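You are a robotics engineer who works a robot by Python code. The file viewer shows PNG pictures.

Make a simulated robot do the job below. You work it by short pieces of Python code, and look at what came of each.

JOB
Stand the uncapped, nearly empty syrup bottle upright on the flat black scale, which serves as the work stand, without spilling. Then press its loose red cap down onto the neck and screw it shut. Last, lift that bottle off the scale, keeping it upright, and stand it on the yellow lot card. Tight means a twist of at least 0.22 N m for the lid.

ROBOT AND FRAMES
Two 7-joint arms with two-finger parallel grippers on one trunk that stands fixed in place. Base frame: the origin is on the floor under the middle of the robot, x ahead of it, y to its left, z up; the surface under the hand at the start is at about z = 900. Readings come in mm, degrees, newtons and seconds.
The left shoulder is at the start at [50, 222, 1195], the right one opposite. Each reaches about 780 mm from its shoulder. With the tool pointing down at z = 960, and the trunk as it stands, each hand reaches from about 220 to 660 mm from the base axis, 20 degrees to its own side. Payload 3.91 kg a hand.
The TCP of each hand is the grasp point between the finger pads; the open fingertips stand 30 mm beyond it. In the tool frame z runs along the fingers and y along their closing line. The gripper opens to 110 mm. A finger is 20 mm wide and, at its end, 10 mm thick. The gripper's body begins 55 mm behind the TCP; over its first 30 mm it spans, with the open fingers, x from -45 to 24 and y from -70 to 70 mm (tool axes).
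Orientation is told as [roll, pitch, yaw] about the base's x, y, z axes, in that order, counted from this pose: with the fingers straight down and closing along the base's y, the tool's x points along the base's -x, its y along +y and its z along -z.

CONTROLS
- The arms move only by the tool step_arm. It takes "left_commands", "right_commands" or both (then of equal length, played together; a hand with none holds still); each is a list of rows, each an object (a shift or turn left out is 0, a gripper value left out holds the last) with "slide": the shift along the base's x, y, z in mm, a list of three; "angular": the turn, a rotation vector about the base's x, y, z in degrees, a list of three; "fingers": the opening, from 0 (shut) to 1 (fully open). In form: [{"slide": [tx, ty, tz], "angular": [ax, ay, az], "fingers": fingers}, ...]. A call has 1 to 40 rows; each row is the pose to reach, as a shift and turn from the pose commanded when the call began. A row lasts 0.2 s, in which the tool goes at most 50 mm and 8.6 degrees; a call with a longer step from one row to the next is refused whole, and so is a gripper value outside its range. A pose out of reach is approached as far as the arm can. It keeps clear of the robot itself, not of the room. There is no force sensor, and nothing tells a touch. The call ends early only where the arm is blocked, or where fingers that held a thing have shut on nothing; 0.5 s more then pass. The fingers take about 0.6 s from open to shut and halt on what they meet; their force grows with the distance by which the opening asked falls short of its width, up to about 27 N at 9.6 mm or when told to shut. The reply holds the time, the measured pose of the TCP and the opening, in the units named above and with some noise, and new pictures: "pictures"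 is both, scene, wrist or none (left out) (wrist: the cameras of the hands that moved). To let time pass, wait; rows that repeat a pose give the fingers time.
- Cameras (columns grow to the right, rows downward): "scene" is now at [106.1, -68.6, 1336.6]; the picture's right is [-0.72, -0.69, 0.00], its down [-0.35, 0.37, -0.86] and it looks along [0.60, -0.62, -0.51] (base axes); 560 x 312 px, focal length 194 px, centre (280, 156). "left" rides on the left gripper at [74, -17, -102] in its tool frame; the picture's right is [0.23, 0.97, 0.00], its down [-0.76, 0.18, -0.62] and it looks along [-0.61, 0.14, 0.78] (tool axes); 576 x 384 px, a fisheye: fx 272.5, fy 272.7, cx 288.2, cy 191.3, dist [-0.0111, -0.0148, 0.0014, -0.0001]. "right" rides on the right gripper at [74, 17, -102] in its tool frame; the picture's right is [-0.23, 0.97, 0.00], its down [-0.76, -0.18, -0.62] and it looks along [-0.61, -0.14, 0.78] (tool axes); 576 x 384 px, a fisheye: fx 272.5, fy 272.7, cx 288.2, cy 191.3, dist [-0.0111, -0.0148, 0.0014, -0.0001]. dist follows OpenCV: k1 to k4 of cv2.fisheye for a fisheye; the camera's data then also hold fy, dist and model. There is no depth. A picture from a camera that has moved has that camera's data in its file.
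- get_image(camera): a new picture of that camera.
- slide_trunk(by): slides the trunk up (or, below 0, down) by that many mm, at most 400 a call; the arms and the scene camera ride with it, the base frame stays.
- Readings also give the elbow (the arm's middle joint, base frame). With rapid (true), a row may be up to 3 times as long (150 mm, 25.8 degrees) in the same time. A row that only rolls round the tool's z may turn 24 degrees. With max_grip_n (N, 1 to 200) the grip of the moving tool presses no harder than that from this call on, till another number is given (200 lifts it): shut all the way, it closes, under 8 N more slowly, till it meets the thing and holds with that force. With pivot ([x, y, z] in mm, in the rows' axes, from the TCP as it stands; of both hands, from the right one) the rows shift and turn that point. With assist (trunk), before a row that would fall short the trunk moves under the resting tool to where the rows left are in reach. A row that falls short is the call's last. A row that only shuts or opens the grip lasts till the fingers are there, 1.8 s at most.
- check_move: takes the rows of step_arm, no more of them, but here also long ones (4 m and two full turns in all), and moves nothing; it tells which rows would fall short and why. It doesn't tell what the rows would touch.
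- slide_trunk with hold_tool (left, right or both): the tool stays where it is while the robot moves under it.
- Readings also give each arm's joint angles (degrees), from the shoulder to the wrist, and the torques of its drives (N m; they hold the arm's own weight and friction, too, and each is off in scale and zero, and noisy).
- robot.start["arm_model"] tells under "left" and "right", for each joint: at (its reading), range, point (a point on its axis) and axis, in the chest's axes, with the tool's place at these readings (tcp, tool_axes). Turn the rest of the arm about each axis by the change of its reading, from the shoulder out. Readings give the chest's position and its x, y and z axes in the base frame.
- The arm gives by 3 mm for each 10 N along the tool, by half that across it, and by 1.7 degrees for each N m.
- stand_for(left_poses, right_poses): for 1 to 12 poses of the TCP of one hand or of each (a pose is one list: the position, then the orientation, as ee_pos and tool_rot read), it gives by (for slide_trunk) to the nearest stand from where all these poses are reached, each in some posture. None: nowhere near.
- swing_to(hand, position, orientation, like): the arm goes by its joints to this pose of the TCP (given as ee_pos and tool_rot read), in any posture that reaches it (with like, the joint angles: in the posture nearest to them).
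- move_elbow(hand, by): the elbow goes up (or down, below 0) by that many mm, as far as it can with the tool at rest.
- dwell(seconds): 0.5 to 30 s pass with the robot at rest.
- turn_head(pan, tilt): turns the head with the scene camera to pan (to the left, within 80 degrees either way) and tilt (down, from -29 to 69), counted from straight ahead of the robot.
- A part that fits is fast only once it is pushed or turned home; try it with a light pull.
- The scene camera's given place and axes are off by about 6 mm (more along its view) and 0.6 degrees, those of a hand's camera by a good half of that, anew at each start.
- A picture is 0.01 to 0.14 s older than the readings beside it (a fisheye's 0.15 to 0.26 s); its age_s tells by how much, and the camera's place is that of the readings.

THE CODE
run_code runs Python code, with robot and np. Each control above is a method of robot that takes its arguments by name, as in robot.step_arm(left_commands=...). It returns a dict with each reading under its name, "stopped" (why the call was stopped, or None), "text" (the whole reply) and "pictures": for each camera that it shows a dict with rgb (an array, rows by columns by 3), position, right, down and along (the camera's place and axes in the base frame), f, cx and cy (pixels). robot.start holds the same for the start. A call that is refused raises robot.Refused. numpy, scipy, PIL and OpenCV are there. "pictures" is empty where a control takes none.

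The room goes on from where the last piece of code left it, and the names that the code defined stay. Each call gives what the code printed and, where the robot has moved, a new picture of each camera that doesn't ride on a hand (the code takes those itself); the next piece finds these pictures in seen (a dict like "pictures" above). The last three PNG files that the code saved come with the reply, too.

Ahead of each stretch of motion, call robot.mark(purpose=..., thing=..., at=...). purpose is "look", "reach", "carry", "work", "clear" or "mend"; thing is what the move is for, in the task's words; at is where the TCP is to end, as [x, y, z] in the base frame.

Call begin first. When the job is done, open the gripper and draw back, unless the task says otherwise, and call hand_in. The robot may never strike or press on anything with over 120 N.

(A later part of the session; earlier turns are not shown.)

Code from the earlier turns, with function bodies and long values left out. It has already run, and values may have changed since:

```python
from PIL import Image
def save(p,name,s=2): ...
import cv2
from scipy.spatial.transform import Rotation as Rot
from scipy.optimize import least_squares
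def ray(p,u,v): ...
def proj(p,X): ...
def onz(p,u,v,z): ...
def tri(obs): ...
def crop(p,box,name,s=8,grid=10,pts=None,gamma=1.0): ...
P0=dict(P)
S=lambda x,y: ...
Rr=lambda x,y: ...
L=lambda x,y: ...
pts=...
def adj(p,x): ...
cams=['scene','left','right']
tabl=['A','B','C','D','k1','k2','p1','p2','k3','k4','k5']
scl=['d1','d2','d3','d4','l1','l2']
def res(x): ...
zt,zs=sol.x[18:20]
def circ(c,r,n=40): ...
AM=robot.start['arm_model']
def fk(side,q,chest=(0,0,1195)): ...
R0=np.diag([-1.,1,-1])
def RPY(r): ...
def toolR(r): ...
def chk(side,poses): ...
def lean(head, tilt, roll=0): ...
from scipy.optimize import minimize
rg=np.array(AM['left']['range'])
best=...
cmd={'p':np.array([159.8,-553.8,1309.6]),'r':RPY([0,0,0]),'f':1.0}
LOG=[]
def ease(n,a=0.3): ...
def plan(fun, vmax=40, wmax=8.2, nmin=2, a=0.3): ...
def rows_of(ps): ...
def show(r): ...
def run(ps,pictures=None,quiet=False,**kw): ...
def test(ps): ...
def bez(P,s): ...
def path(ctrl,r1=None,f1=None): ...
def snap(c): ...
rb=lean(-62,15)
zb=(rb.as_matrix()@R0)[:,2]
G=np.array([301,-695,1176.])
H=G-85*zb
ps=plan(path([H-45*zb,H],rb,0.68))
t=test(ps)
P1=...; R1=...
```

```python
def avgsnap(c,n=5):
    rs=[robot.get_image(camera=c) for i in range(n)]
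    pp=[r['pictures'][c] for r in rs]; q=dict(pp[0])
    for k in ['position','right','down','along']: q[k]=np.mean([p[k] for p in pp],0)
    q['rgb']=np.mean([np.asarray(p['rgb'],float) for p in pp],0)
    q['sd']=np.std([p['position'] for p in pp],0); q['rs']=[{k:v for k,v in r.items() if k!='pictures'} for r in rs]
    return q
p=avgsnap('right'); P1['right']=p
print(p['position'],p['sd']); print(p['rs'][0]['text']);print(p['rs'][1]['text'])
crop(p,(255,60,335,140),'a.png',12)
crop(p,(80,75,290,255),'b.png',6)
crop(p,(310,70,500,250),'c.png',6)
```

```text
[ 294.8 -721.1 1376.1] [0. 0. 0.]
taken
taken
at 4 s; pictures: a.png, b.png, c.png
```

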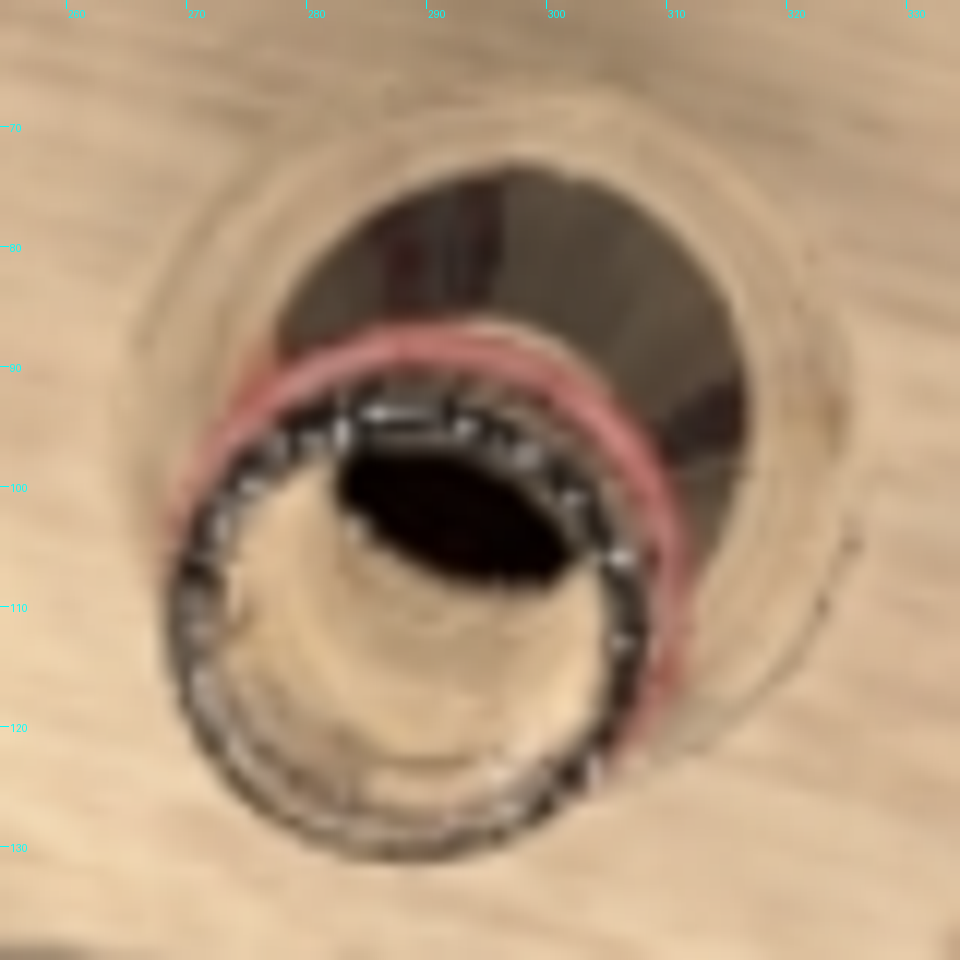

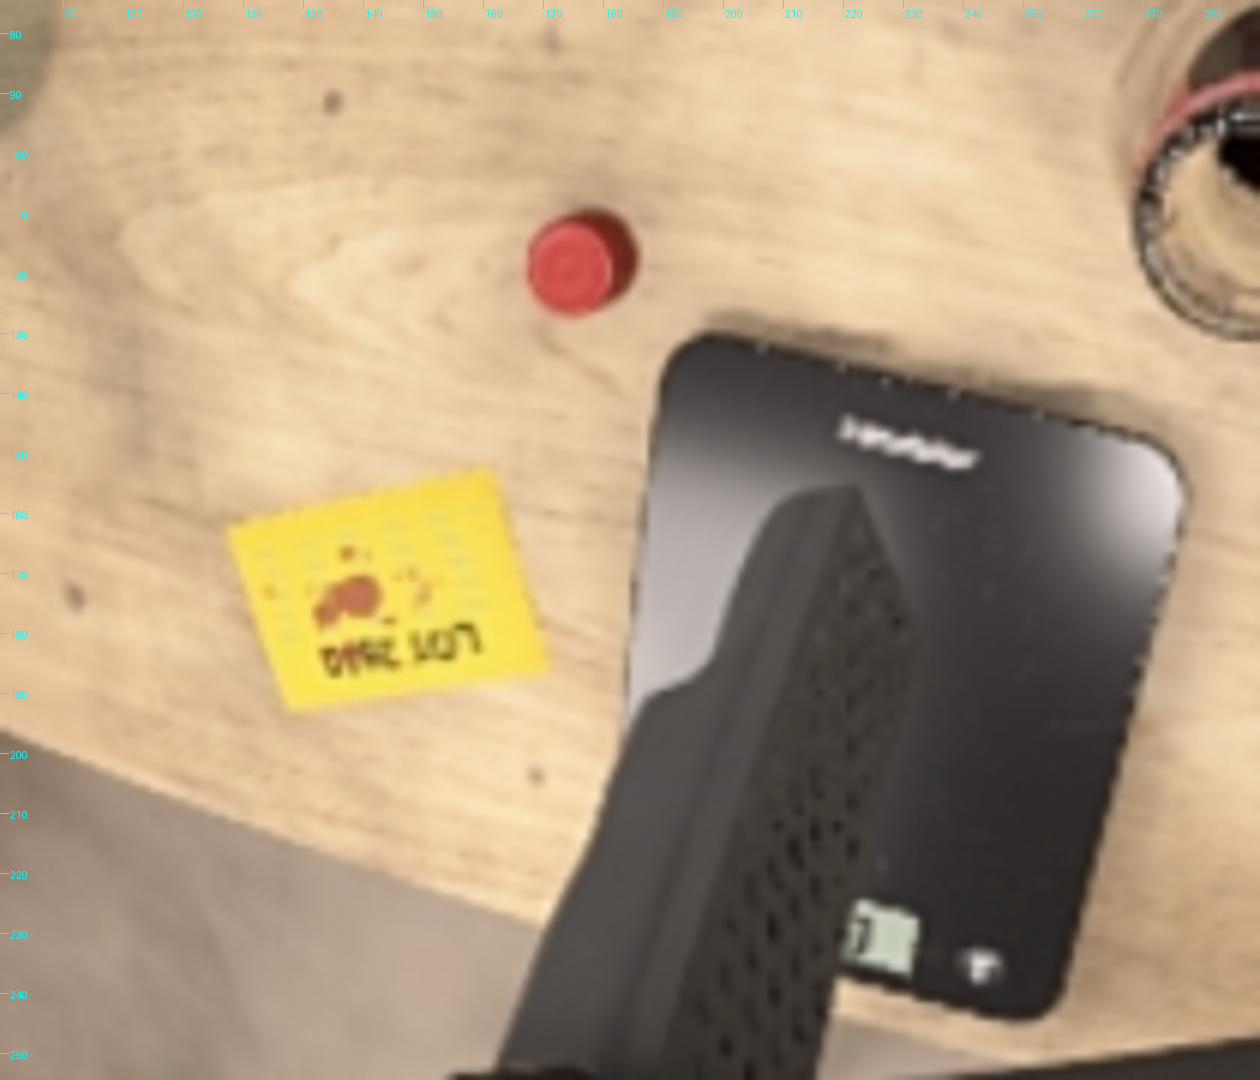

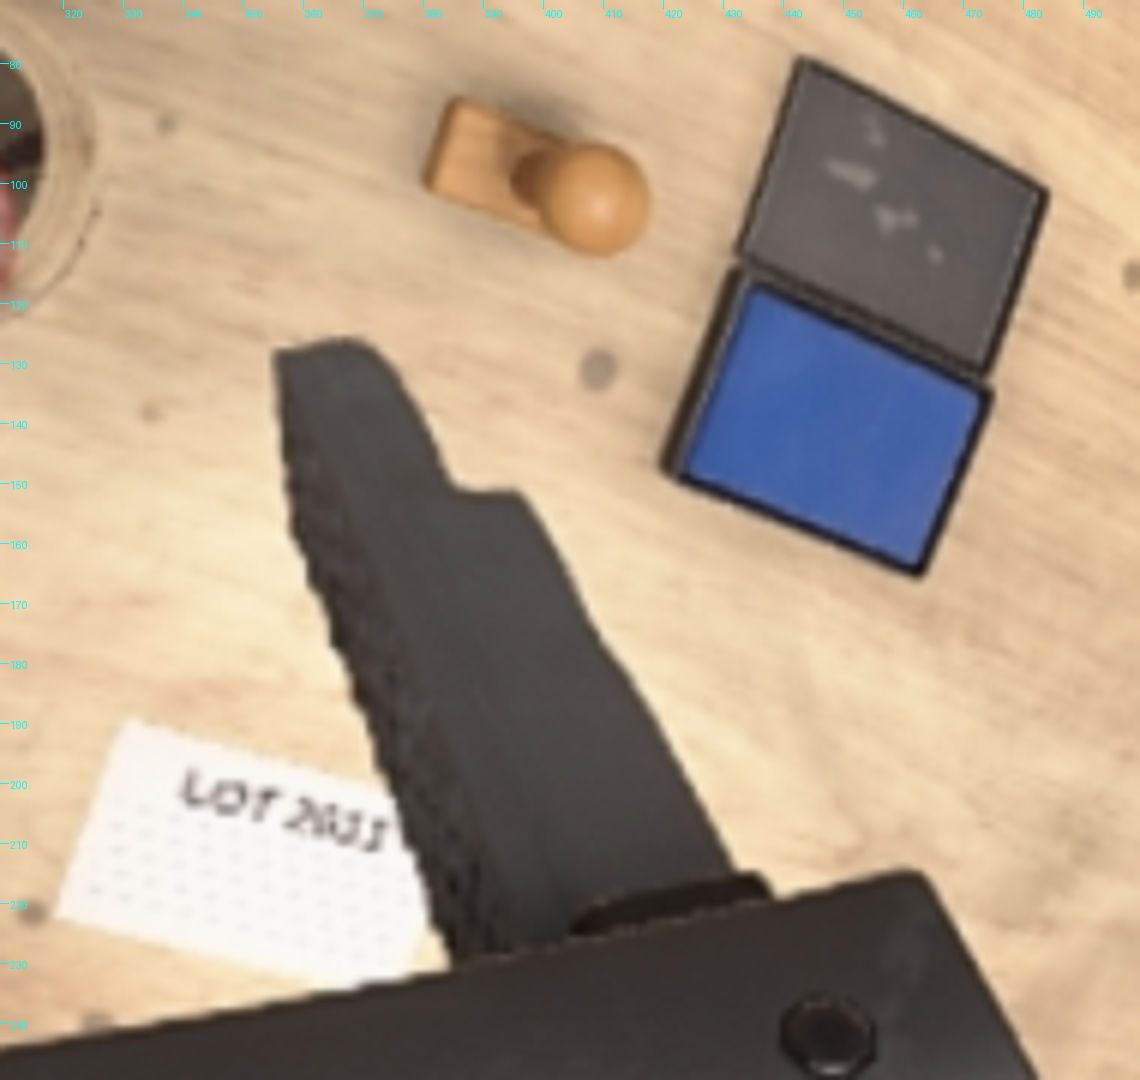

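```python
def camR(p): return np.c_[p['right'],p['down'],p['along']]
for p,r in [(P0['right'],robot.start),(P1['right'],R1)]:
    T=toolR(r['right_tool_rot']); print(T.T@(p['position']-np.array(r['right_ee_pos'])),(T.T@camR(p)).round(4).T.tolist())
print(P1['right']['rs'][0])
B=lambda x,y:(80+x/6,75+y/6)
Cc=lambda x,y:(310+x/6,70+y/6)
V={'scene':('scene',P0['scene']),'left':('left',P0['left']),'right':('right',P0['right']),'r1':('right',P1['right'])}
for n,uv in dict(A=B(226,528),B=B(492,467),C=B(552,671),D=B(290,715),d2=B(919,912),d3=B(912,977),btn=B(981,966),l1=B(840,428),l2=B(978,461),cap=B(570,269),k1=B(536,775),k2=B(333,101),
   p1=Cc(127,717),p2=Cc(53,915),k3=Cc(33,912)).items(): pts[n]['r1']=uv
pts['k6']=dict(r1=Cc(598,369),right=(416/2,64.5/2)); pts['ball']=dict(r1=Cc(594,199),right=(362/2,138/2))
pts['k7']=dict(r1=Cc(166,123),right=Rr(154,231)); pts['k8']=dict(r1=Cc(151,412),right=Rr(293,68))
pts['mouth']=dict(r1=(255+406/12,60+626/12),right=Rr(190,866))
tabl+=['k6','k7','k8']
def adjc(p,x):
    q=dict(p); M=camR(p); M2=M@Rot.from_rotvec(np.radians(x[3:6])).as_matrix()
    q['position']=np.array(p['position'])+M@x[:3]
    q['right'],q['down'],q['along']=M2.T
    return q
def BA():
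    global CAL,XP,zt,zs
    names=list(pts); vs=list(V)
    X0=np.array([tri([(V[c][1],*uv) for c,uv in pts[n].items()])[0] for n in names])
    nv=len(vs)
    def res(x):
        r=[]
        cal={c:x[6*i:6*i+6] for i,c in enumerate(cams)}
        for c in cams:
            s=(4,.4) if c=='scene' else (2.2,.22)
            r+=list(cal[c][:3]/s[0])+list(cal[c][3:]/s[1])
        pv=x[20:20+6*nv].reshape(nv,6)
        r+=list((pv/np.array([.3]*3+[.08]*3)).ravel())
        C={v:adjc(V[v][1],cal[V[v][0]]+pv[i]) for i,v in enumerate(vs)}
        X=x[20+6*nv:].reshape(-1,3)
        for n,Xi in zip(names,X):
            for c,uv in pts[n].items(): r+=list((proj(C[c],Xi)[0]-uv)/.4)
            if n in tabl: r.append((Xi[2]-x[18])/.5)
            if n in scl: r.append((Xi[2]-x[19])/.5)
        return np.array(r)
    sol=least_squares(res,np.r_[np.zeros(18),900,915,np.zeros(6*nv),X0.ravel()],loss='soft_l1',f_scale=2)
    print(sol.cost,len(sol.fun)-len(sol.x));print(sol.x[:18].reshape(3,6),sol.x[18:20]);print(sol.x[20:20+6*nv].reshape(nv,6))
    CAL={c:sol.x[6*i:6*i+6] for i,c in enumerate(cams)}; zt,zs=sol.x[18:20]
    XP=dict(zip(names,sol.x[20+6*nv:].reshape(-1,3)))
    for n in XP:
        if n[0]!='k':print(n,XP[n])
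BA()
c1=adjc(P1['right'],CAL['right'])
m=XP['mouth']; d=np.linalg.norm(m-c1['position'])
print('mouth dia',np.linalg.norm(onz(c1,255+166/12,60+626/12,m[2])-onz(c1,255+648/12,60+626/12,m[2])),'ring dia',np.linalg.norm(onz(c1,255+165/12,60+580/12,m[2]-18)-onz(c1,255+693/12,60+580/12,m[2]-18)))
print('cap dia',np.linalg.norm(onz(c1,*B(570,221),XP['cap'][2])-onz(c1,*B(570,317),XP['cap'][2])))
T=toolR(R1['right_tool_rot']); e=np.array(R1['right_ee_pos'])
for c in (P1['right'],c1): print(proj(c,[e+T@np.array([10,s*37.45,30]) for s in (-1,1)]+[e+T@np.array([-10,-37.45,30])]).ravel())
print(B(857,485),Cc(274,351),B(918,615))
```

```text
[  74.17   19.81 -101.17] [[-0.2291, 0.9734, 0.0021], [-0.7619, -0.1779, -0.6228], [-0.606, -0.1442, 0.7823]]
[  71.41   17.48 -102.78] [[-0.2276, 0.9738, 0.0013], [-0.7632, -0.1775, -0.6213], [-0.6047, -0.1424, 0.7835]]
{'stopped': None, 'text': 'taken', 'taken': ''}
515.328810562444 98
[[ 3.21  2.9  12.79 -0.11  0.08  0.08]
 [ 0.02  0.1  -1.04 -0.06 -0.07 -0.08]
 [-2.43 -3.93 -4.04 -0.29 -0.08  0.11]] [900.73 916.91]
[[ 0.02  0.02  0.04 -0.    0.    0.  ]
 [ 0.    0.   -0.02 -0.01 -0.01 -0.01]
 [ 0.02 -0.05 -0.03  0.04  0.08 -0.17]
 [-0.06 -0.   -0.02 -0.08 -0.09  0.23]]
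A [ 651.46 -470.41  900.87]
B [ 534.7  -520.34  900.58]
C [ 505.35 -451.09  900.8 ]
D [ 619.83 -400.91  901.13]
d1 [ 417.79 -405.95  916.96]
d2 [ 356.98 -406.75  916.77]
d3 [ 356.55 -382.43  916.93]
d4 [ 417.4  -380.71  916.91]
btn [ 332.06 -393.49  918.39]
l1 [ 410.91 -569.14  916.98]
l2 [ 366.21 -569.33  916.89]
cap [ 506.97 -598.53  916.51]
p1 [ 190.14 -535.42  900.69]
p2 [ 190.9  -459.72  900.89]
ball [ 127.02 -738.32  958.12]
mouth [ 301.35 -699.08 1193.45]
mouth dia 27.2614168995607 ring dia 32.66014398542591
cap dia 30.471705431552422
[218.61 145.48 351.46 117.51 230.37 173.64]
[224.49 151.98 354.66 125.03 235.89 179.15]
(222.83333333333334, 155.83333333333331) (355.6666666666667, 128.5) (233.0, 177.5)
at 4 s; pictures: none, as the robot has not moved
```

```python
def adjc(p,x):
    q=dict(p); M=camR(p); M2=M@Rot.from_rotvec(np.radians(x[3:6])).as_matrix()
    q['position']=np.array(p['position'])+M@x[:3]
    q['right'],q['down'],q['along']=M2.T
    if len(x)>6:
        q['f']=p['f']*(1+x[6]/100); q['cx']=p['cx']+x[7]; q['cy']=p['cy']+x[8]
        if 'fy' in p: q['fy']=p['fy']*(1+x[6]/100)
    return q
FIX=[]  # (view, X, uv)
def BA(sv=(.3,.08),si=(.01,.01),verbose=True):
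    global CAL,XP,zt,zs,CV
    names=list(pts); vs=list(V)
    X0=np.array([tri([(V[c][1],*uv) for c,uv in pts[n].items()])[0] for n in names])
    nv=len(vs)
    def unpack(x):
        cal={c:x[9*i:9*i+9] for i,c in enumerate(cams)}
        pv=x[29:29+6*nv].reshape(nv,6)
        C={v:adjc(V[v][1],cal[V[v][0]]+np.r_[pv[i],0,0,0]) for i,v in enumerate(vs)}
        return cal,pv,C,x[29+6*nv:].reshape(-1,3)
    def res(x):
        r=[];cal,pv,C,X=unpack(x)
        for c in cams:
            s=(4,.4) if c=='scene' else (2.2,.22)
            r+=list(cal[c][:3]/s[0]/np.array([1,1,2]))+list(cal[c][3:6]/s[1])+[cal[c][6]/si[0]]+list(cal[c][7:]/si[1])
        r+=list((pv/np.array([sv[0]]*3+[sv[1]]*3)).ravel())
        for v in vs:
            idx=[i for i,n in enumerate(names) if v in pts[n]]
            r+=list(((proj(C[v],X[idx])-np.array([pts[names[i]][v] for i in idx]))/.4).ravel())
        for n,Xi in zip(names,X):
            if n in tabl: r.append((Xi[2]-x[27])/.5)
            if n in scl: r.append((Xi[2]-x[28])/.5)
        return np.array(r)
    sol=least_squares(res,np.r_[np.zeros(27),900,915,np.zeros(6*nv),X0.ravel()],loss='soft_l1',f_scale=2)
    CAL,pv,CV,X=unpack(sol.x); zt,zs=sol.x[27:29]
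    print('cost',sol.cost,len(sol.fun)-len(sol.x));print(sol.x[:27].reshape(3,9),zt,zs);print(pv)
    XP=dict(zip(names,X))
    for n in XP:
        if verbose or n in('cap','mouth'):print(n,XP[n],{v:(proj(CV[v],XP[n])[0]-uv).round(1).tolist() for v,uv in pts[n].items()})
BA()
BA((1,.15),(.7,1.5))
```

```text
cost 511.19084677800856 98
[[ 3.81  1.52 12.1  -0.04  0.08  0.07 -0.   -0.   -0.  ]
 [-0.2   0.53 -3.42 -0.1  -0.08 -0.11 -0.    0.   -0.  ]
 [-2.26 -2.78 -6.46 -0.32 -0.09  0.11  0.    0.   -0.  ]] 903.8612385637296 919.9844652148641
[[ 0.02  0.01  0.01 -0.    0.    0.  ]
 [-0.    0.01 -0.01 -0.01 -0.01 -0.01]
 [ 0.01 -0.04 -0.01  0.04  0.06 -0.17]
 [-0.05 -0.   -0.02 -0.08 -0.08  0.23]]
A [ 650.67 -470.5   904.01] {'scene': [-0.8, 0.1], 'right': [0.1, -0.4], 'left': [-0.3, 0.0], 'r1': [0.0, -0.3]}
B [ 533.99 -520.37  903.71] {'scene': [0.0, 0.1], 'right': [0.1, 0.5], 'left': [-0.2, 0.1], 'r1': [0.3, 0.1]}
C [ 504.66 -451.18  903.94] {'scene': [-0.0, -0.3], 'right': [-0.3, -0.1], 'left': [0.4, -0.1], 'r1': [-0.0, 0.0]}
D [ 619.03 -401.08  904.26] {'scene': [-0.2, 0.2], 'right': [-0.0, -0.3], 'left': [0.3, 0.1], 'r1': [0.1, -0.5]}
d1 [ 417.14 -406.06  920.04] {'scene': [-0.0, 0.1], 'right': [-0.1, 0.1], 'left': [0.1, -0.1]}
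d2 [ 356.42 -406.83  919.85] {'scene': [0.1, 0.2], 'right': [-0.4, 0.3], 'left': [-0.0, -0.1], 'r1': [-0.1, 0.5]}
d3 [ 355.96 -382.55  920.01] {'scene': [0.3, -0.2], 'right': [3.5, -0.8], 'left': [-0.2, -0.0], 'r1': [-0.5, -0.9]}
d4 [ 416.68 -380.86  919.98] {'scene': [0.2, -0.1], 'left': [0.2, 0.0]}
btn [ 331.52 -393.57  921.49] {'scene': [-0.1, 0.3], 'right': [-0.3, 0.4], 'left': [-0.1, -0.3], 'r1': [-0.1, 0.2]}
l1 [ 410.34 -569.1   920.06] {'scene': [-0.1, 0.1], 'right': [0.2, 0.4], 'left': [0.1, -0.8], 'r1': [-0.0, -0.2]}
l2 [ 365.68 -569.27  919.96] {'scene': [0.3, 0.4], 'right': [-0.1, 0.3], 'left': [0.1, 1.0], 'r1': [0.4, 0.2]}
cap [ 506.31 -598.49  919.63] {'scene': [-0.0, -0.0], 'right': [0.3, 0.3], 'left': [0.0, 0.0], 'r1': [0.3, -0.2]}
k1 [ 508.35 -406.17  903.52] {'scene': [0.2, -0.1], 'right': [0.0, 0.1], 'left': [-0.4, 0.2], 'r1': [0.1, 0.4]}
k2 [ 614.8  -633.53  903.59] {'right': [0.1, 0.4], 'left': [-0.1, 0.1], 'scene': [0.3, -0.5], 'r1': [0.2, 0.2]}
p1 [ 189.78 -535.32  903.81] {'scene': [0.1, 0.3], 'right': [-0.9, 0.1], 'r1': [-0.4, 0.7]}
p2 [ 190.55 -459.72  904.02] {'scene': [-0.4, 0.1], 'right': [-0.6, -0.5], 'r1': [-0.4, 0.2]}
k3 [ 196.43 -457.34  903.61] {'scene': [0.2, -0.1], 'right': [-0.5, 0.2], 'r1': [-0.2, 0.9]}
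k4 [ 160.45 -417.71  903.81] {'scene': [-0.0, -0.1], 'right': [0.1, -0.1]}
k5 [ 202.86 -379.33  903.74] {'scene': [-0.1, -0.4], 'right': [0.1, -0.3]}
k6 [  81.86 -688.88  903.6 ] {'r1': [-0.1, 1.1], 'right': [-0.8, 0.4]}
ball [ 126.61 -738.16  960.91] {'r1': [-0.3, 0.1], 'right': [-0.3, -0.1]}
k7 [ 250.36 -770.22  904.26] {'r1': [-0.1, -30.8], 'right': [2.2, -12.7]}
k8 [ 234.77 -702.19  904.22] {'r1': [0.0, -39.7], 'right': [6.1, -0.8]}
mouth [ 300.96 -699.01 1196.08] {'r1': [0.2, -0.1], 'right': [0.4, 0.2]}
cost 503.86084905714046 98
[[ 2.45  0.43 11.44  0.11 -0.02  0.12 -0.19 -0.51 -0.75]
 [-0.18  0.28 -1.91 -0.06 -0.03 -0.03 -0.19  0.17 -0.6 ]
 [-1.75 -2.34 -6.41 -0.21  0.07  0.17  0.08  0.97 -0.63]] 904.5918620040944 920.669824874512
[[ 0.15  0.03  0.15  0.01 -0.    0.02]
 [-0.04  0.06 -0.1  -0.03 -0.01 -0.01]
 [ 0.09 -0.36 -0.24  0.06  0.16 -0.17]
 [-0.43 -0.07 -0.03 -0.17 -0.12  0.33]]
A [ 650.73 -469.78  904.72] {'scene': [-0.7, 0.1], 'right': [0.1, -0.4], 'left': [-0.3, 0.0], 'r1': [0.0, -0.2]}
B [ 534.   -519.46  904.42] {'scene': [0.0, 0.1], 'right': [0.0, 0.5], 'left': [-0.2, 0.1], 'r1': [0.3, 0.2]}
C [ 504.84 -450.27  904.65] {'scene': [-0.0, -0.3], 'right': [-0.3, -0.0], 'left': [0.4, -0.1], 'r1': [-0.0, 0.1]}
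D [ 619.29 -400.31  904.97] {'scene': [-0.1, 0.2], 'right': [-0.1, -0.2], 'left': [0.4, 0.1], 'r1': [0.1, -0.5]}
d1 [ 417.4  -405.08  920.72] {'scene': [-0.0, 0.1], 'right': [-0.1, 0.1], 'left': [0.1, -0.1]}
d2 [ 356.81 -405.77  920.53] {'scene': [0.1, 0.2], 'right': [-0.3, 0.3], 'left': [-0.0, -0.1], 'r1': [-0.0, 0.4]}
d3 [ 356.39 -381.47  920.7 ] {'scene': [0.3, -0.2], 'right': [3.5, -0.8], 'left': [-0.2, 0.0], 'r1': [-0.4, -1.0]}
d4 [ 416.97 -379.86  920.67] {'scene': [0.2, -0.1], 'left': [0.2, 0.1]}
btn [ 331.95 -392.49  922.19] {'scene': [-0.1, 0.3], 'right': [-0.2, 0.4], 'left': [-0.1, -0.2], 'r1': [0.0, 0.2]}
l1 [ 410.32 -568.    920.75] {'scene': [-0.2, 0.1], 'right': [0.1, 0.4], 'left': [0.1, -0.9], 'r1': [-0.0, -0.2]}
l2 [ 365.71 -568.12  920.65] {'scene': [0.2, 0.4], 'right': [-0.1, 0.3], 'left': [0.1, 1.0], 'r1': [0.4, 0.2]}
cap [ 506.18 -597.51  920.27] {'scene': [-0.0, -0.0], 'right': [0.2, 0.3], 'left': [0.1, -0.0], 'r1': [0.2, -0.1]}
k1 [ 508.64 -405.27  904.23] {'scene': [0.2, -0.1], 'right': [-0.0, 0.1], 'left': [-0.4, 0.3], 'r1': [0.1, 0.5]}
k2 [ 614.45 -632.59  904.32] {'right': [-0.0, 0.5], 'left': [-0.0, -0.0], 'scene': [0.3, -0.5], 'r1': [0.2, 0.3]}
p1 [ 190.14 -533.94  904.57] {'scene': [0.1, 0.3], 'right': [-0.8, 0.1], 'r1': [-0.4, 0.5]}
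p2 [ 191.01 -458.41  904.8 ] {'scene': [-0.5, 0.1], 'right': [-0.5, -0.5], 'r1': [-0.3, 0.1]}
k3 [ 196.91 -456.17  904.35] {'scene': [0.2, -0.1], 'right': [-0.3, 0.2], 'r1': [-0.1, 0.7]}
k4 [ 161.   -416.77  904.52] {'scene': [0.0, -0.2], 'right': [0.1, -0.1]}
k5 [ 203.38 -378.4   904.45] {'scene': [-0.0, -0.4], 'right': [0.2, -0.3]}
k6 [  82.32 -687.32  904.38] {'r1': [-0.1, 0.8], 'right': [-0.6, 0.3]}
ball [ 127.   -736.2   962.73] {'r1': [-0.2, 0.1], 'right': [-0.3, -0.1]}
k7 [ 250.1  -768.49  904.99] {'r1': [-0.1, -30.9], 'right': [2.2, -13.0]}
k8 [ 234.87 -701.27  904.95] {'r1': [0.0, -40.2], 'right': [5.9, -0.8]}
mouth [ 300.82 -698.19 1196.22] {'r1': [0.1, -0.1], 'right': [0.2, 0.1]}
at 4 s; pictures: none, as the robot has not moved
```

```python
del pts['k7'],pts['k8'],pts['d3']['right']
for i in range(3):
    r=robot.dwell(seconds=0.5); p=snap('right'); T=toolR(r['right_tool_rot'])
    print(r['right_ee_pos'],r['right_tool_rot'],r['right_opening'],r['right_joint torques'],p['position'],p['along'].round(4).tolist(),T.T@(p['position']-np.array(r['right_ee_pos'])))
crop(P0['right'],(165,145,225,205),'a.png',12,gamma=.6)
crop(P0['right'],(365,100,425,160),'b.png',12,gamma=.5)
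```

```text
[289.6, -675.4, 1258.5] [0.3, 14.8, 118.0] 74.9 [7.22, -8.5, -4.04, -3.77, -0.01, -0.29, 0.06] [ 294.6 -721.2 1376.2] [-0.0577, 0.4045, -0.9127] [  71.43   17.63 -102.77]
[289.7, -675.4, 1258.5] [0.3, 14.8, 118.0] 74.9 [7.4, -8.16, -4.01, -3.77, -0.03, -0.29, 0.04] [ 294.8 -721.2 1376.2] [-0.0579, 0.4045, -0.9127] [  71.48   17.54 -102.76]
[289.7, -675.4, 1258.5] [0.3, 14.8, 118.0] 74.9 [7.51, -7.96, -4.01, -3.73, -0.02, -0.3, 0.04] [ 294.8 -721.2 1376.2] [-0.0579, 0.4045, -0.9127] [  71.48   17.54 -102.76]
at 6 s; pictures: scene, a.png, b.png
```

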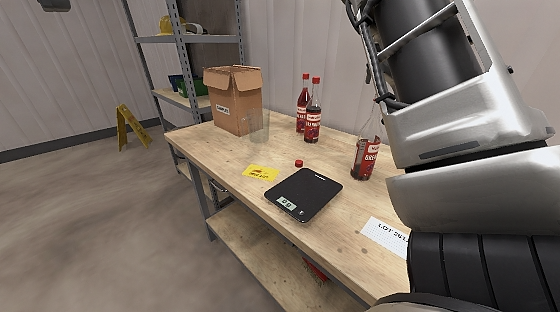

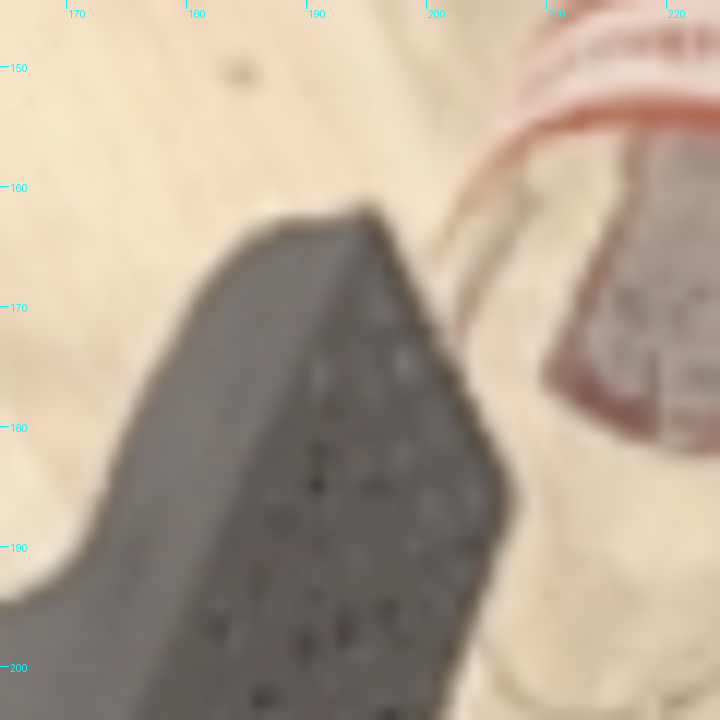

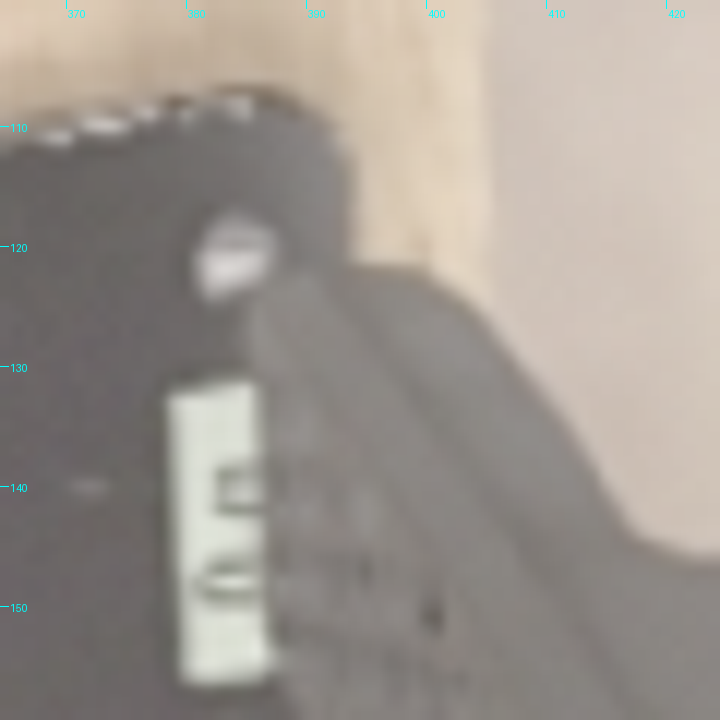

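```python
Mn=np.array([[-0.2283,0.9736,0.0017],[-0.7625,-0.1777,-0.622],[-0.6053,-0.1433,0.7829]]).T
u,_,vt=np.linalg.svd(Mn);Mn=u@vt
def handcam(p,pos,rot):
    T=toolR(rot);q=dict(p);q['position']=np.array(pos)+T@np.array([74,17,-102.]);q['right'],q['down'],q['along']=(T@Mn).T;q['tcp']=np.array(pos,float);q['T']=T;return q
def hc(p,r): return handcam(p,r['right_ee_pos'],r['right_tool_rot'])
TC=dict(P0['right']);TC['position']=np.array([74,17,-102.]);TC['right'],TC['down'],TC['along']=Mn.T
V['right']=('right',hc(P0['right'],robot.start));V['r1']=('right',hc(P1['right'],R1))
FING=[(1,-1,110,(195.9,161.9)),(-1,-1,110,(208.2,185.8)),(1,1,110,(388.8,122.1)),(1,-1,74.9,(222.8,155.6)),(1,1,74.9,(355.5,128.4))]
def BA(sv=(.6,.15),si=(.3,.7),verbose=False):
    global CAL,XP,zt,zs,CV,FG
    names=list(pts); vs=list(V)
    X0=np.array([tri([(V[c][1],*uv) for c,uv in pts[n].items()])[0] for n in names])
    nv=len(vs)
    IDX={v:[i for i,n in enumerate(names) if v in pts[n]] for v in vs}
    UV={v:np.array([pts[names[i]][v] for i in IDX[v]]) for v in vs}
    def unpack(x):
        cal={c:x[9*i:9*i+9] for i,c in enumerate(cams)}
        pv=x[32:32+6*nv].reshape(nv,6)
        C={v:adjc(V[v][1],cal[V[v][0]]+np.r_[pv[i],0,0,0]) for i,v in enumerate(vs)}
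        return cal,pv,C,x[32+6*nv:].reshape(-1,3)
    def res(x):
        r=[];cal,pv,C,X=unpack(x)
        for c in cams:
            s=(4,.4) if c=='scene' else (2.2,.22)
            r+=list(cal[c][:3]/s[0]/np.array([1,1,1.5]))+list(cal[c][3:6]/s[1])+[cal[c][6]/si[0]]+list(cal[c][7:]/si[1])
        r+=list((pv/np.array([sv[0]]*3+[sv[1]]*3)).ravel())
        for v in vs: r+=list(((proj(C[v],X[IDX[v]])-UV[v])/.4).ravel())
        for n,Xi in zip(names,X):
            if n in tabl: r.append((Xi[2]-x[27])/.5)
            if n in scl: r.append((Xi[2]-x[28])/.5)
        a,b,c=x[29:32]; r+=[(a-10)/1,b/.7,(c-30)/.7]
        tc=adjc(TC,cal['right'])
        for sx,sy,w,uv in FING: r+=list((proj(tc,[sx*a,sy*(w/2+b),c])[0]-uv)/.7)
        return np.array(r)
    sol=least_squares(res,np.r_[np.zeros(27),900,915,10,0,30,np.zeros(6*nv),X0.ravel()],loss='soft_l1',f_scale=2)
    CAL,pv,CV,X=unpack(sol.x); zt,zs=sol.x[27:29];FG=sol.x[29:32]
    print('cost',sol.cost,len(sol.fun)-len(sol.x));print(sol.x[:27].reshape(3,9),'zt,zs',zt,zs,FG);print(pv);print('fing res',sol.fun[-2*len(FING):]*.7,'cam in tool',adjc(TC,CAL['right'])['position'])
    XP=dict(zip(names,X))
    for n in XP:
        rr={v:(proj(CV[v],XP[n])[0]-uv).round(1).tolist() for v,uv in pts[n].items()}
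        if verbose or n.startswith(('cap','mouth')) or np.abs(list(rr.values())).max()>1.3:print(n,XP[n],rr)
BA()
print('card',np.mean([XP[k] for k in 'ABCD'],0))
cs=[onz(CV['left'],*L(*xy),zs) for xy in [(390,133),(795,108),(785,515),(410,487)]];print(cs,np.mean(cs,0))
print('mouth by r1 w/o view noise',onz(adjc(V['r1'][1],CAL['right']),*pts['mouth']['r1'],XP['mouth'][2]))
```

```text
cost 38.188742078514835 102
[[ 2.61  3.64 15.36 -0.03  0.01  0.07 -0.01 -0.34 -0.41]
 [-0.36  0.26 -0.12 -0.03 -0.03 -0.04  0.    0.1  -0.1 ]
 [-1.03 -2.77  0.   -0.14 -0.07  0.09 -0.11  0.25 -0.05]] zt,zs 897.8259763937688 914.8079228921442 [ 9.2   0.3  29.71]
[[ 0.06  0.07  0.09 -0.    0.    0.01]
 [-0.03  0.02 -0.   -0.01 -0.01 -0.02]
 [-0.05 -0.05 -0.29  0.01  0.09 -0.28]
 [-0.23 -0.01  0.11 -0.09 -0.15  0.4 ]]
fing res [ 0.23  0.03 -0.2   0.28 -1.3   0.56  0.14 -0.27  1.12 -0.64] cam in tool [  76.35   16.49 -100.28]
cap [ 508.12 -599.8   914.38] {'scene': [0.0, -0.1], 'right': [0.3, 0.1], 'left': [0.0, -0.0], 'r1': [0.1, -0.2]}
mouth [ 301.67 -699.55 1194.11] {'r1': [0.0, -0.0], 'right': [0.0, 0.0]}
card [ 579.63 -461.99  897.95]
[array([ 304.32, -590.85,  914.81]), array([ 302.4 , -368.15,  914.81]), array([ 470.2 , -369.6 ,  914.81]), array([ 472.28, -589.51,  914.81])] [ 387.3  -479.53  914.81]
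mouth by r1 w/o view noise [ 301.44 -699.93 1194.11]
at 6 s; pictures: none, as the robot has not moved
```

```python
G=np.array([302.3,-699.9,1176.])
ps=plan(path([G-40*zb,G],None,0.5),vmax=25)
t=test(ps);print(len(ps),t)
if 'every row' in t:
    r=run(ps); R2=r; P2=hc(avgsnap('right',3),r); c=adjc(P2,CAL['right'])
    m=XP['mouth']
    crop(c,(200,80,400,280),'a.png',5,pts=np.r_[proj(c,circ(m,13.4)),proj(c,circ(m-[0,0,18],16))])
```

```text
5 every row is in reach
t 7.2 stopped None 
 pos [302.7, -698.6, 1176.2] rot [0.0, 15.2, 117.9] open 54.3 
 q [135.3, 26.0, 100.0, 64.6, 45.9, 69.3, -23.0] 
 tau [8.31, -8.52, -4.22, -3.61, -0.03, -0.33, 0.04] elbow [233.9, -368.5, 1375.1] chest [-0.3, -0.5, 1195.3] 
 cmd [ 302.3 -699.9 1176. ] [  0.  15. 118.]
at 7 s; pictures: scene, a.png
```

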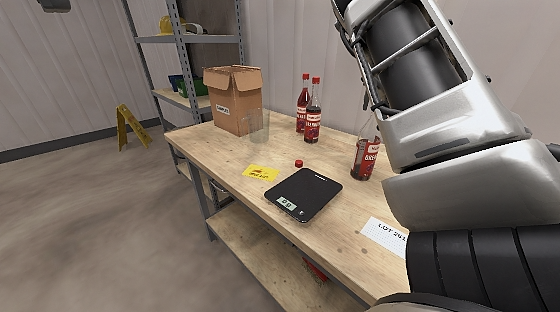

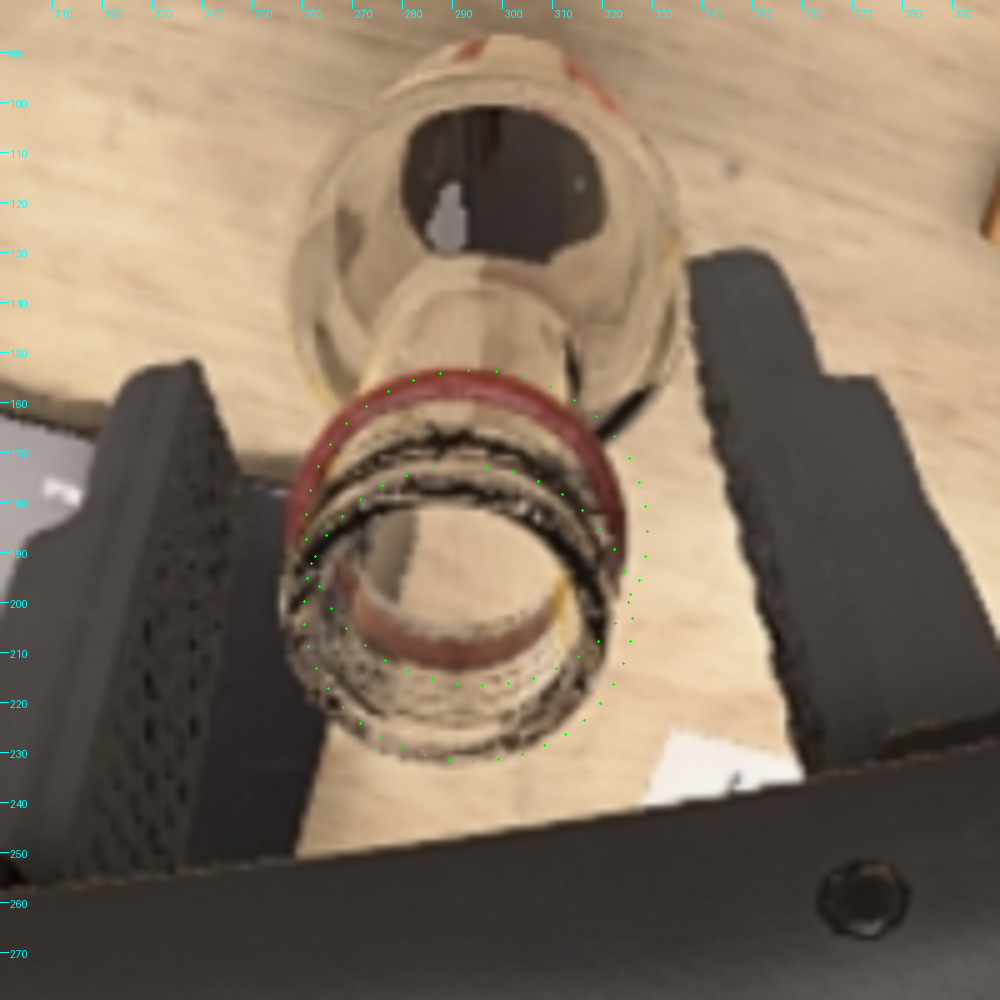

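```python
def grip(fs,**kw): return run([(cmd['p'].copy(),cmd['r'],f) for f in fs],**kw)
r=grip([0.33,0.0]); R3=r
P3=hc(avgsnap('right',3),r); c=adjc(P3,CAL['right'])
crop(c,(200,80,400,280),'a.png',5)
```

```text
t 8.2 stopped None 
 pos [301.7, -699.8, 1177.1] rot [0.2, 15.0, 117.9] open 27.0 
 q [135.1, 26.2, 99.9, 64.0, 45.8, 69.8, -22.8] 
 tau [8.24, -8.09, -3.87, -3.46, 0.03, -0.23, 0.01] elbow [233.3, -372.8, 1374.9] chest [-0.3, -0.5, 1195.4] 
 cmd [ 302.3 -699.9 1176. ] [  0.  15. 118.]
at 8 s; pictures: scene, a.png
```

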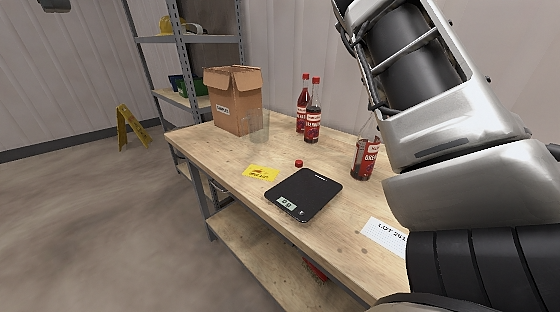

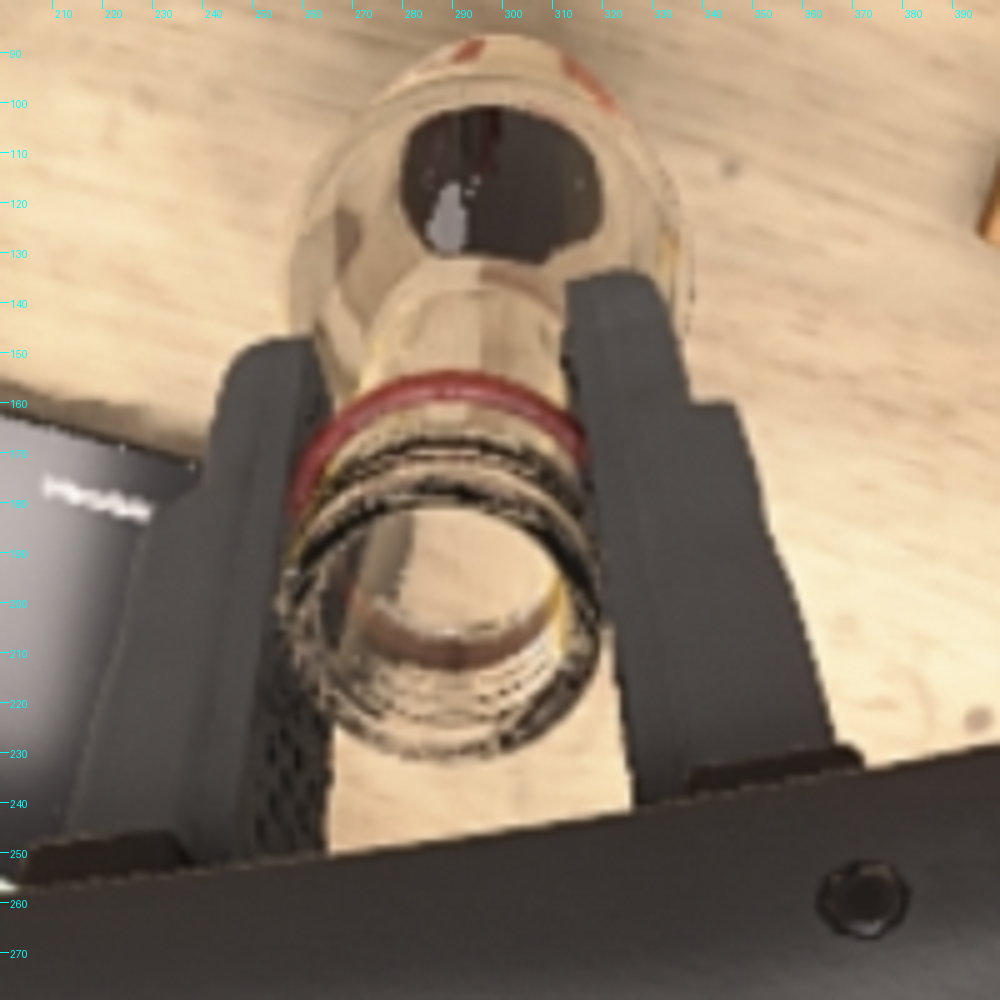

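```python
Gs=np.array([387.5,-485,1176+16.8])
ps=plan(path([G+[0,0,70],Gs+[0,0,65],Gs+[0,0,5]]),vmax=24,a=0.4)
ps+=[(Gs+[0,0,d],cmd['r'],None) for d in (3,1.3,0)]
t=test(ps);print(len(ps),t)
if 'every row' in t:
    robot.mark(purpose='carry',thing='uncapped syrup bottle onto the scale',at=list(Gs))
    r=run(ps); R4=r; P4=avgsnap('right',3); S4=avgsnap('scene',3); L4=avgsnap('left',3)
    save(P4,'a.png',2.5); crop(P4,(200,80,400,280),'b.png',5); crop(L4,(0,0,170,170),'c.png',6)
```

```text
24 every row is in reach
t 13.2 stopped None 
 pos [388.2, -484.0, 1194.3] rot [0.0, 15.1, 118.0] open 27.0 
 q [132.8, -13.9, 105.0, 95.0, 52.1, 70.0, -12.1] 
 tau [10.35, -2.81, -5.85, -3.17, 0.03, -0.5, -0.01] elbow [270.6, -170.7, 1392.3] chest [-0.1, -0.8, 1195.2] 
 cmd [ 387.5 -485.  1192.8] [  0.  15. 118.]
at 13 s; pictures: scene, a.png, b.png, c.png
```

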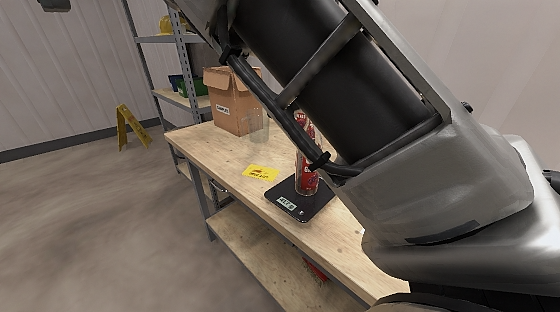

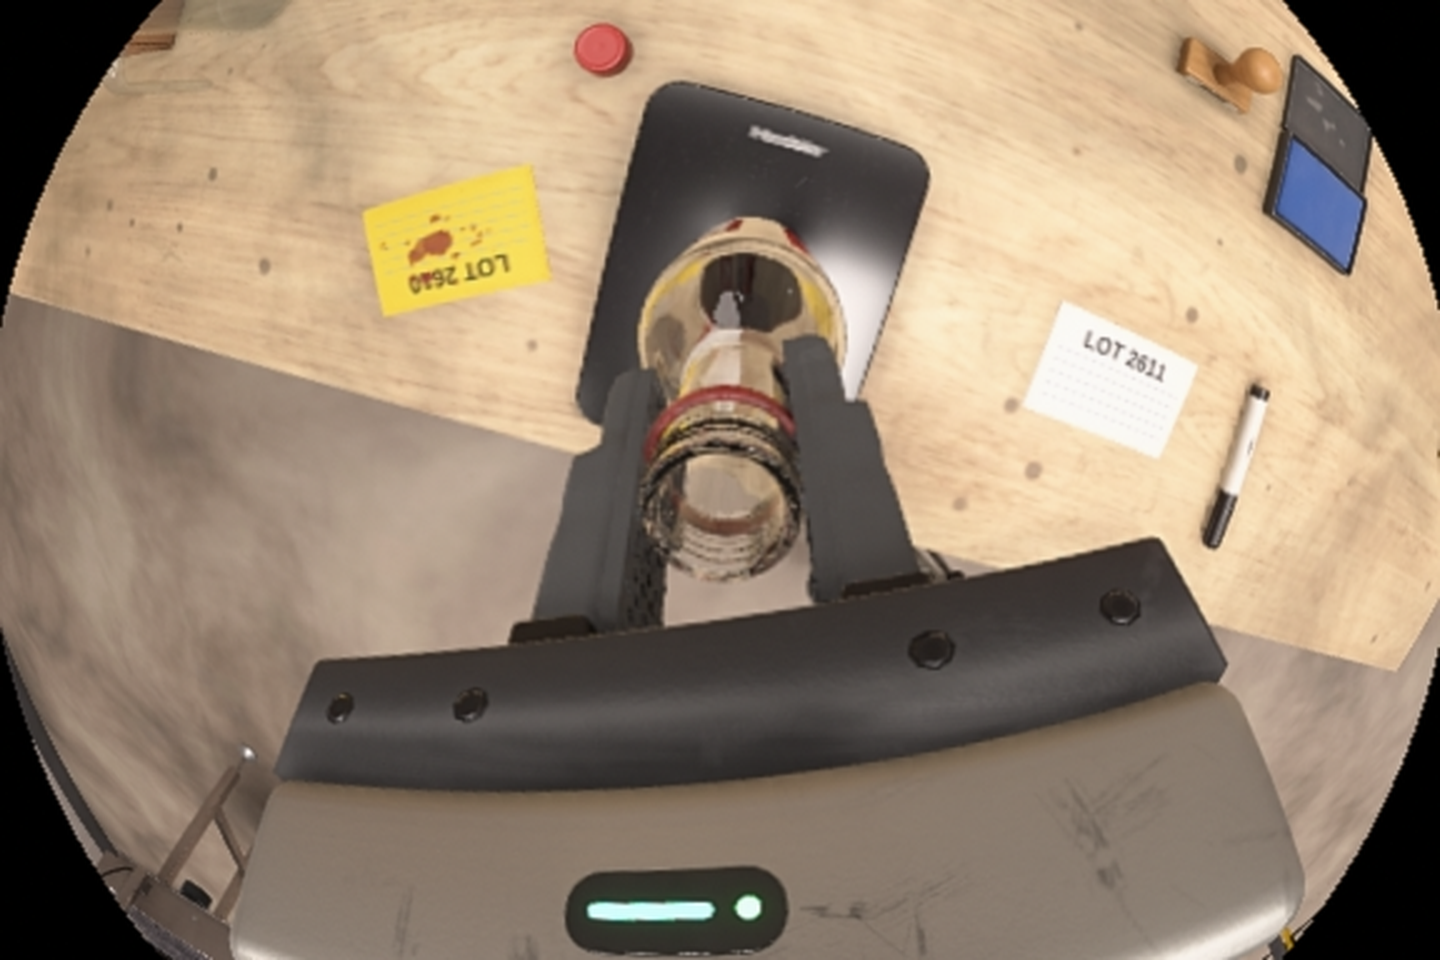

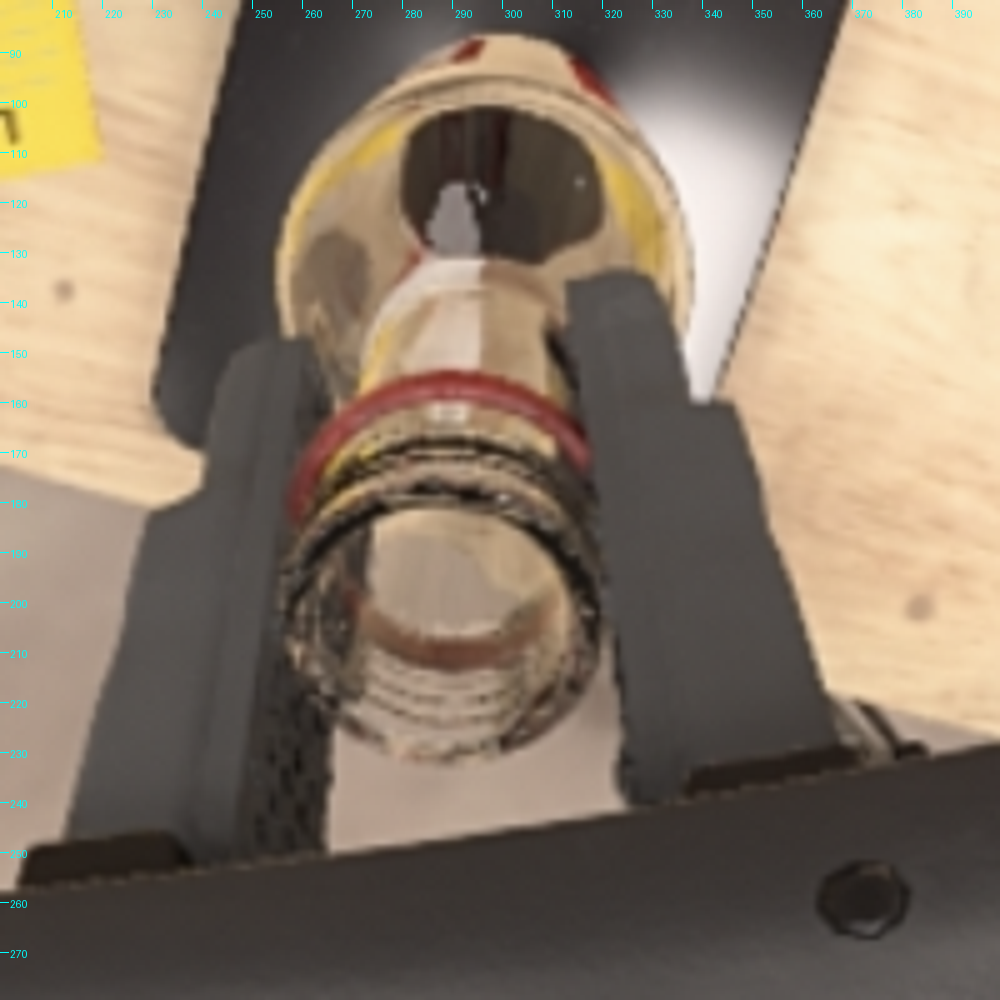

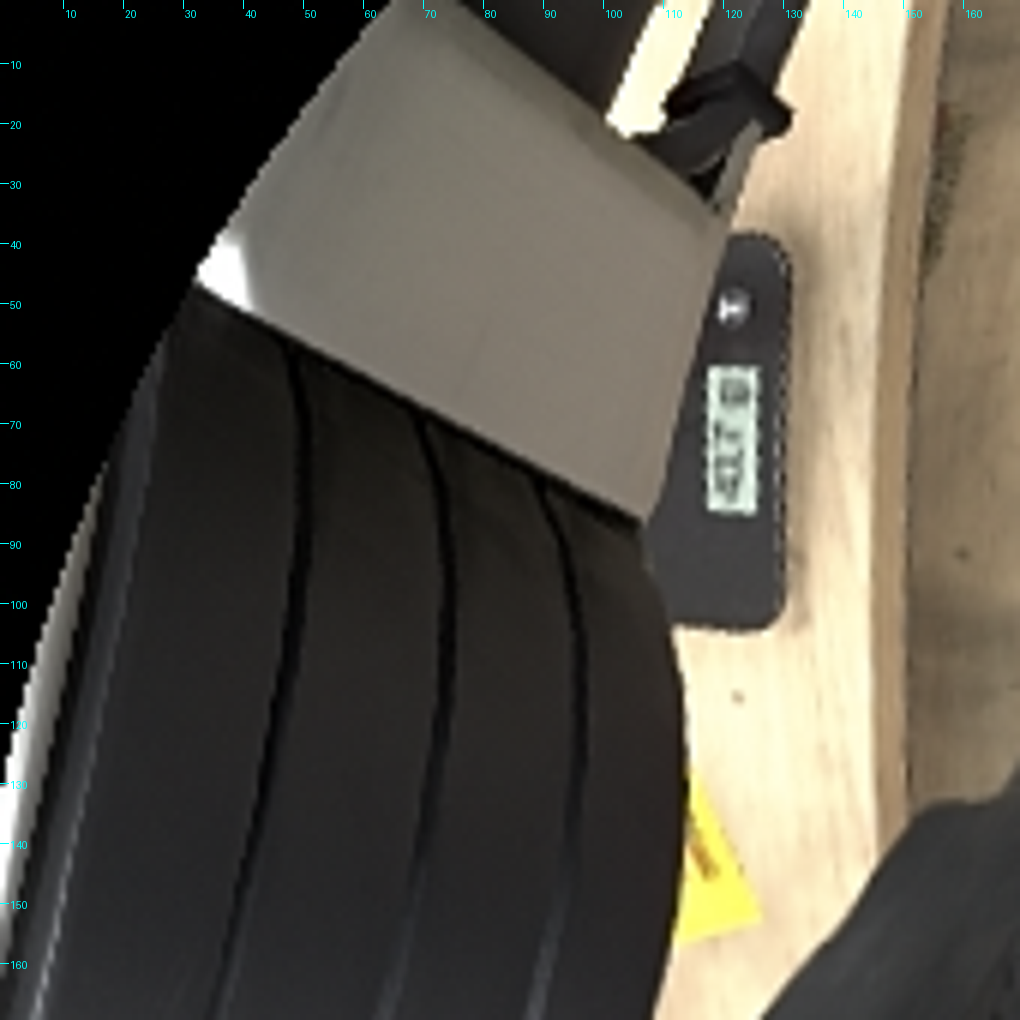

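```python
def hcc(p,pos=None,r=None):
    pos=cmd['p'] if pos is None else pos; r=cmd['r'] if r is None else r
    return handcam(p,pos,r.as_euler('xyz',degrees=True))
P4c=hcc(P4)
crop(P4,(130,0,380,170),'a.png',6)
crop(P4,(370,10,540,220),'b.png',6)
tc=adjc(TC,CAL['right'])
def onx(c,u,v,x):
    o,d=ray(c,u,v);return o+d*(x-o[0])/d[0]
for xy in [(274,351),(360,339),(400,378),(452,485),(522,492),(600,640),(735,872),(770,880)]: print(onx(tc,*Cc(*xy),9.2))
def disp(name='c.png',n=4):
    ims=[]
    for cam in ('scene','left'):
        c=adjc(avgsnap(cam,n),CAL[cam])
        xs=np.linspace(428,346,492);ys=np.linspace(-414,-374,240)
        X,Y=np.meshgrid(xs,ys);uv=proj(c,np.c_[X.ravel(),Y.ravel(),np.full(X.size,zs)])-.5
        ims.append(cv2.remap(c['rgb'].astype(np.float32),uv[:,0].reshape(X.shape).astype(np.float32),uv[:,1].reshape(X.shape).astype(np.float32),cv2.INTER_LANCZOS4))
    Image.fromarray(np.clip(np.hstack(ims),0,255).astype(np.uint8)).resize((492,120),Image.LANCZOS).save(name)
disp()
```

```text
[ 9.2  37.08 29.05]
[ 9.2  44.94 28.54]
[ 9.2  46.34 20.29]
[ 9.2  45.55  2.57]
[ 9.2  50.4   0.01]
[  9.2   49.72 -18.74]
[  9.2   50.28 -41.08]
[  9.2   52.07 -42.25]
at 13 s; pictures: a.png, b.png, c.png
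```

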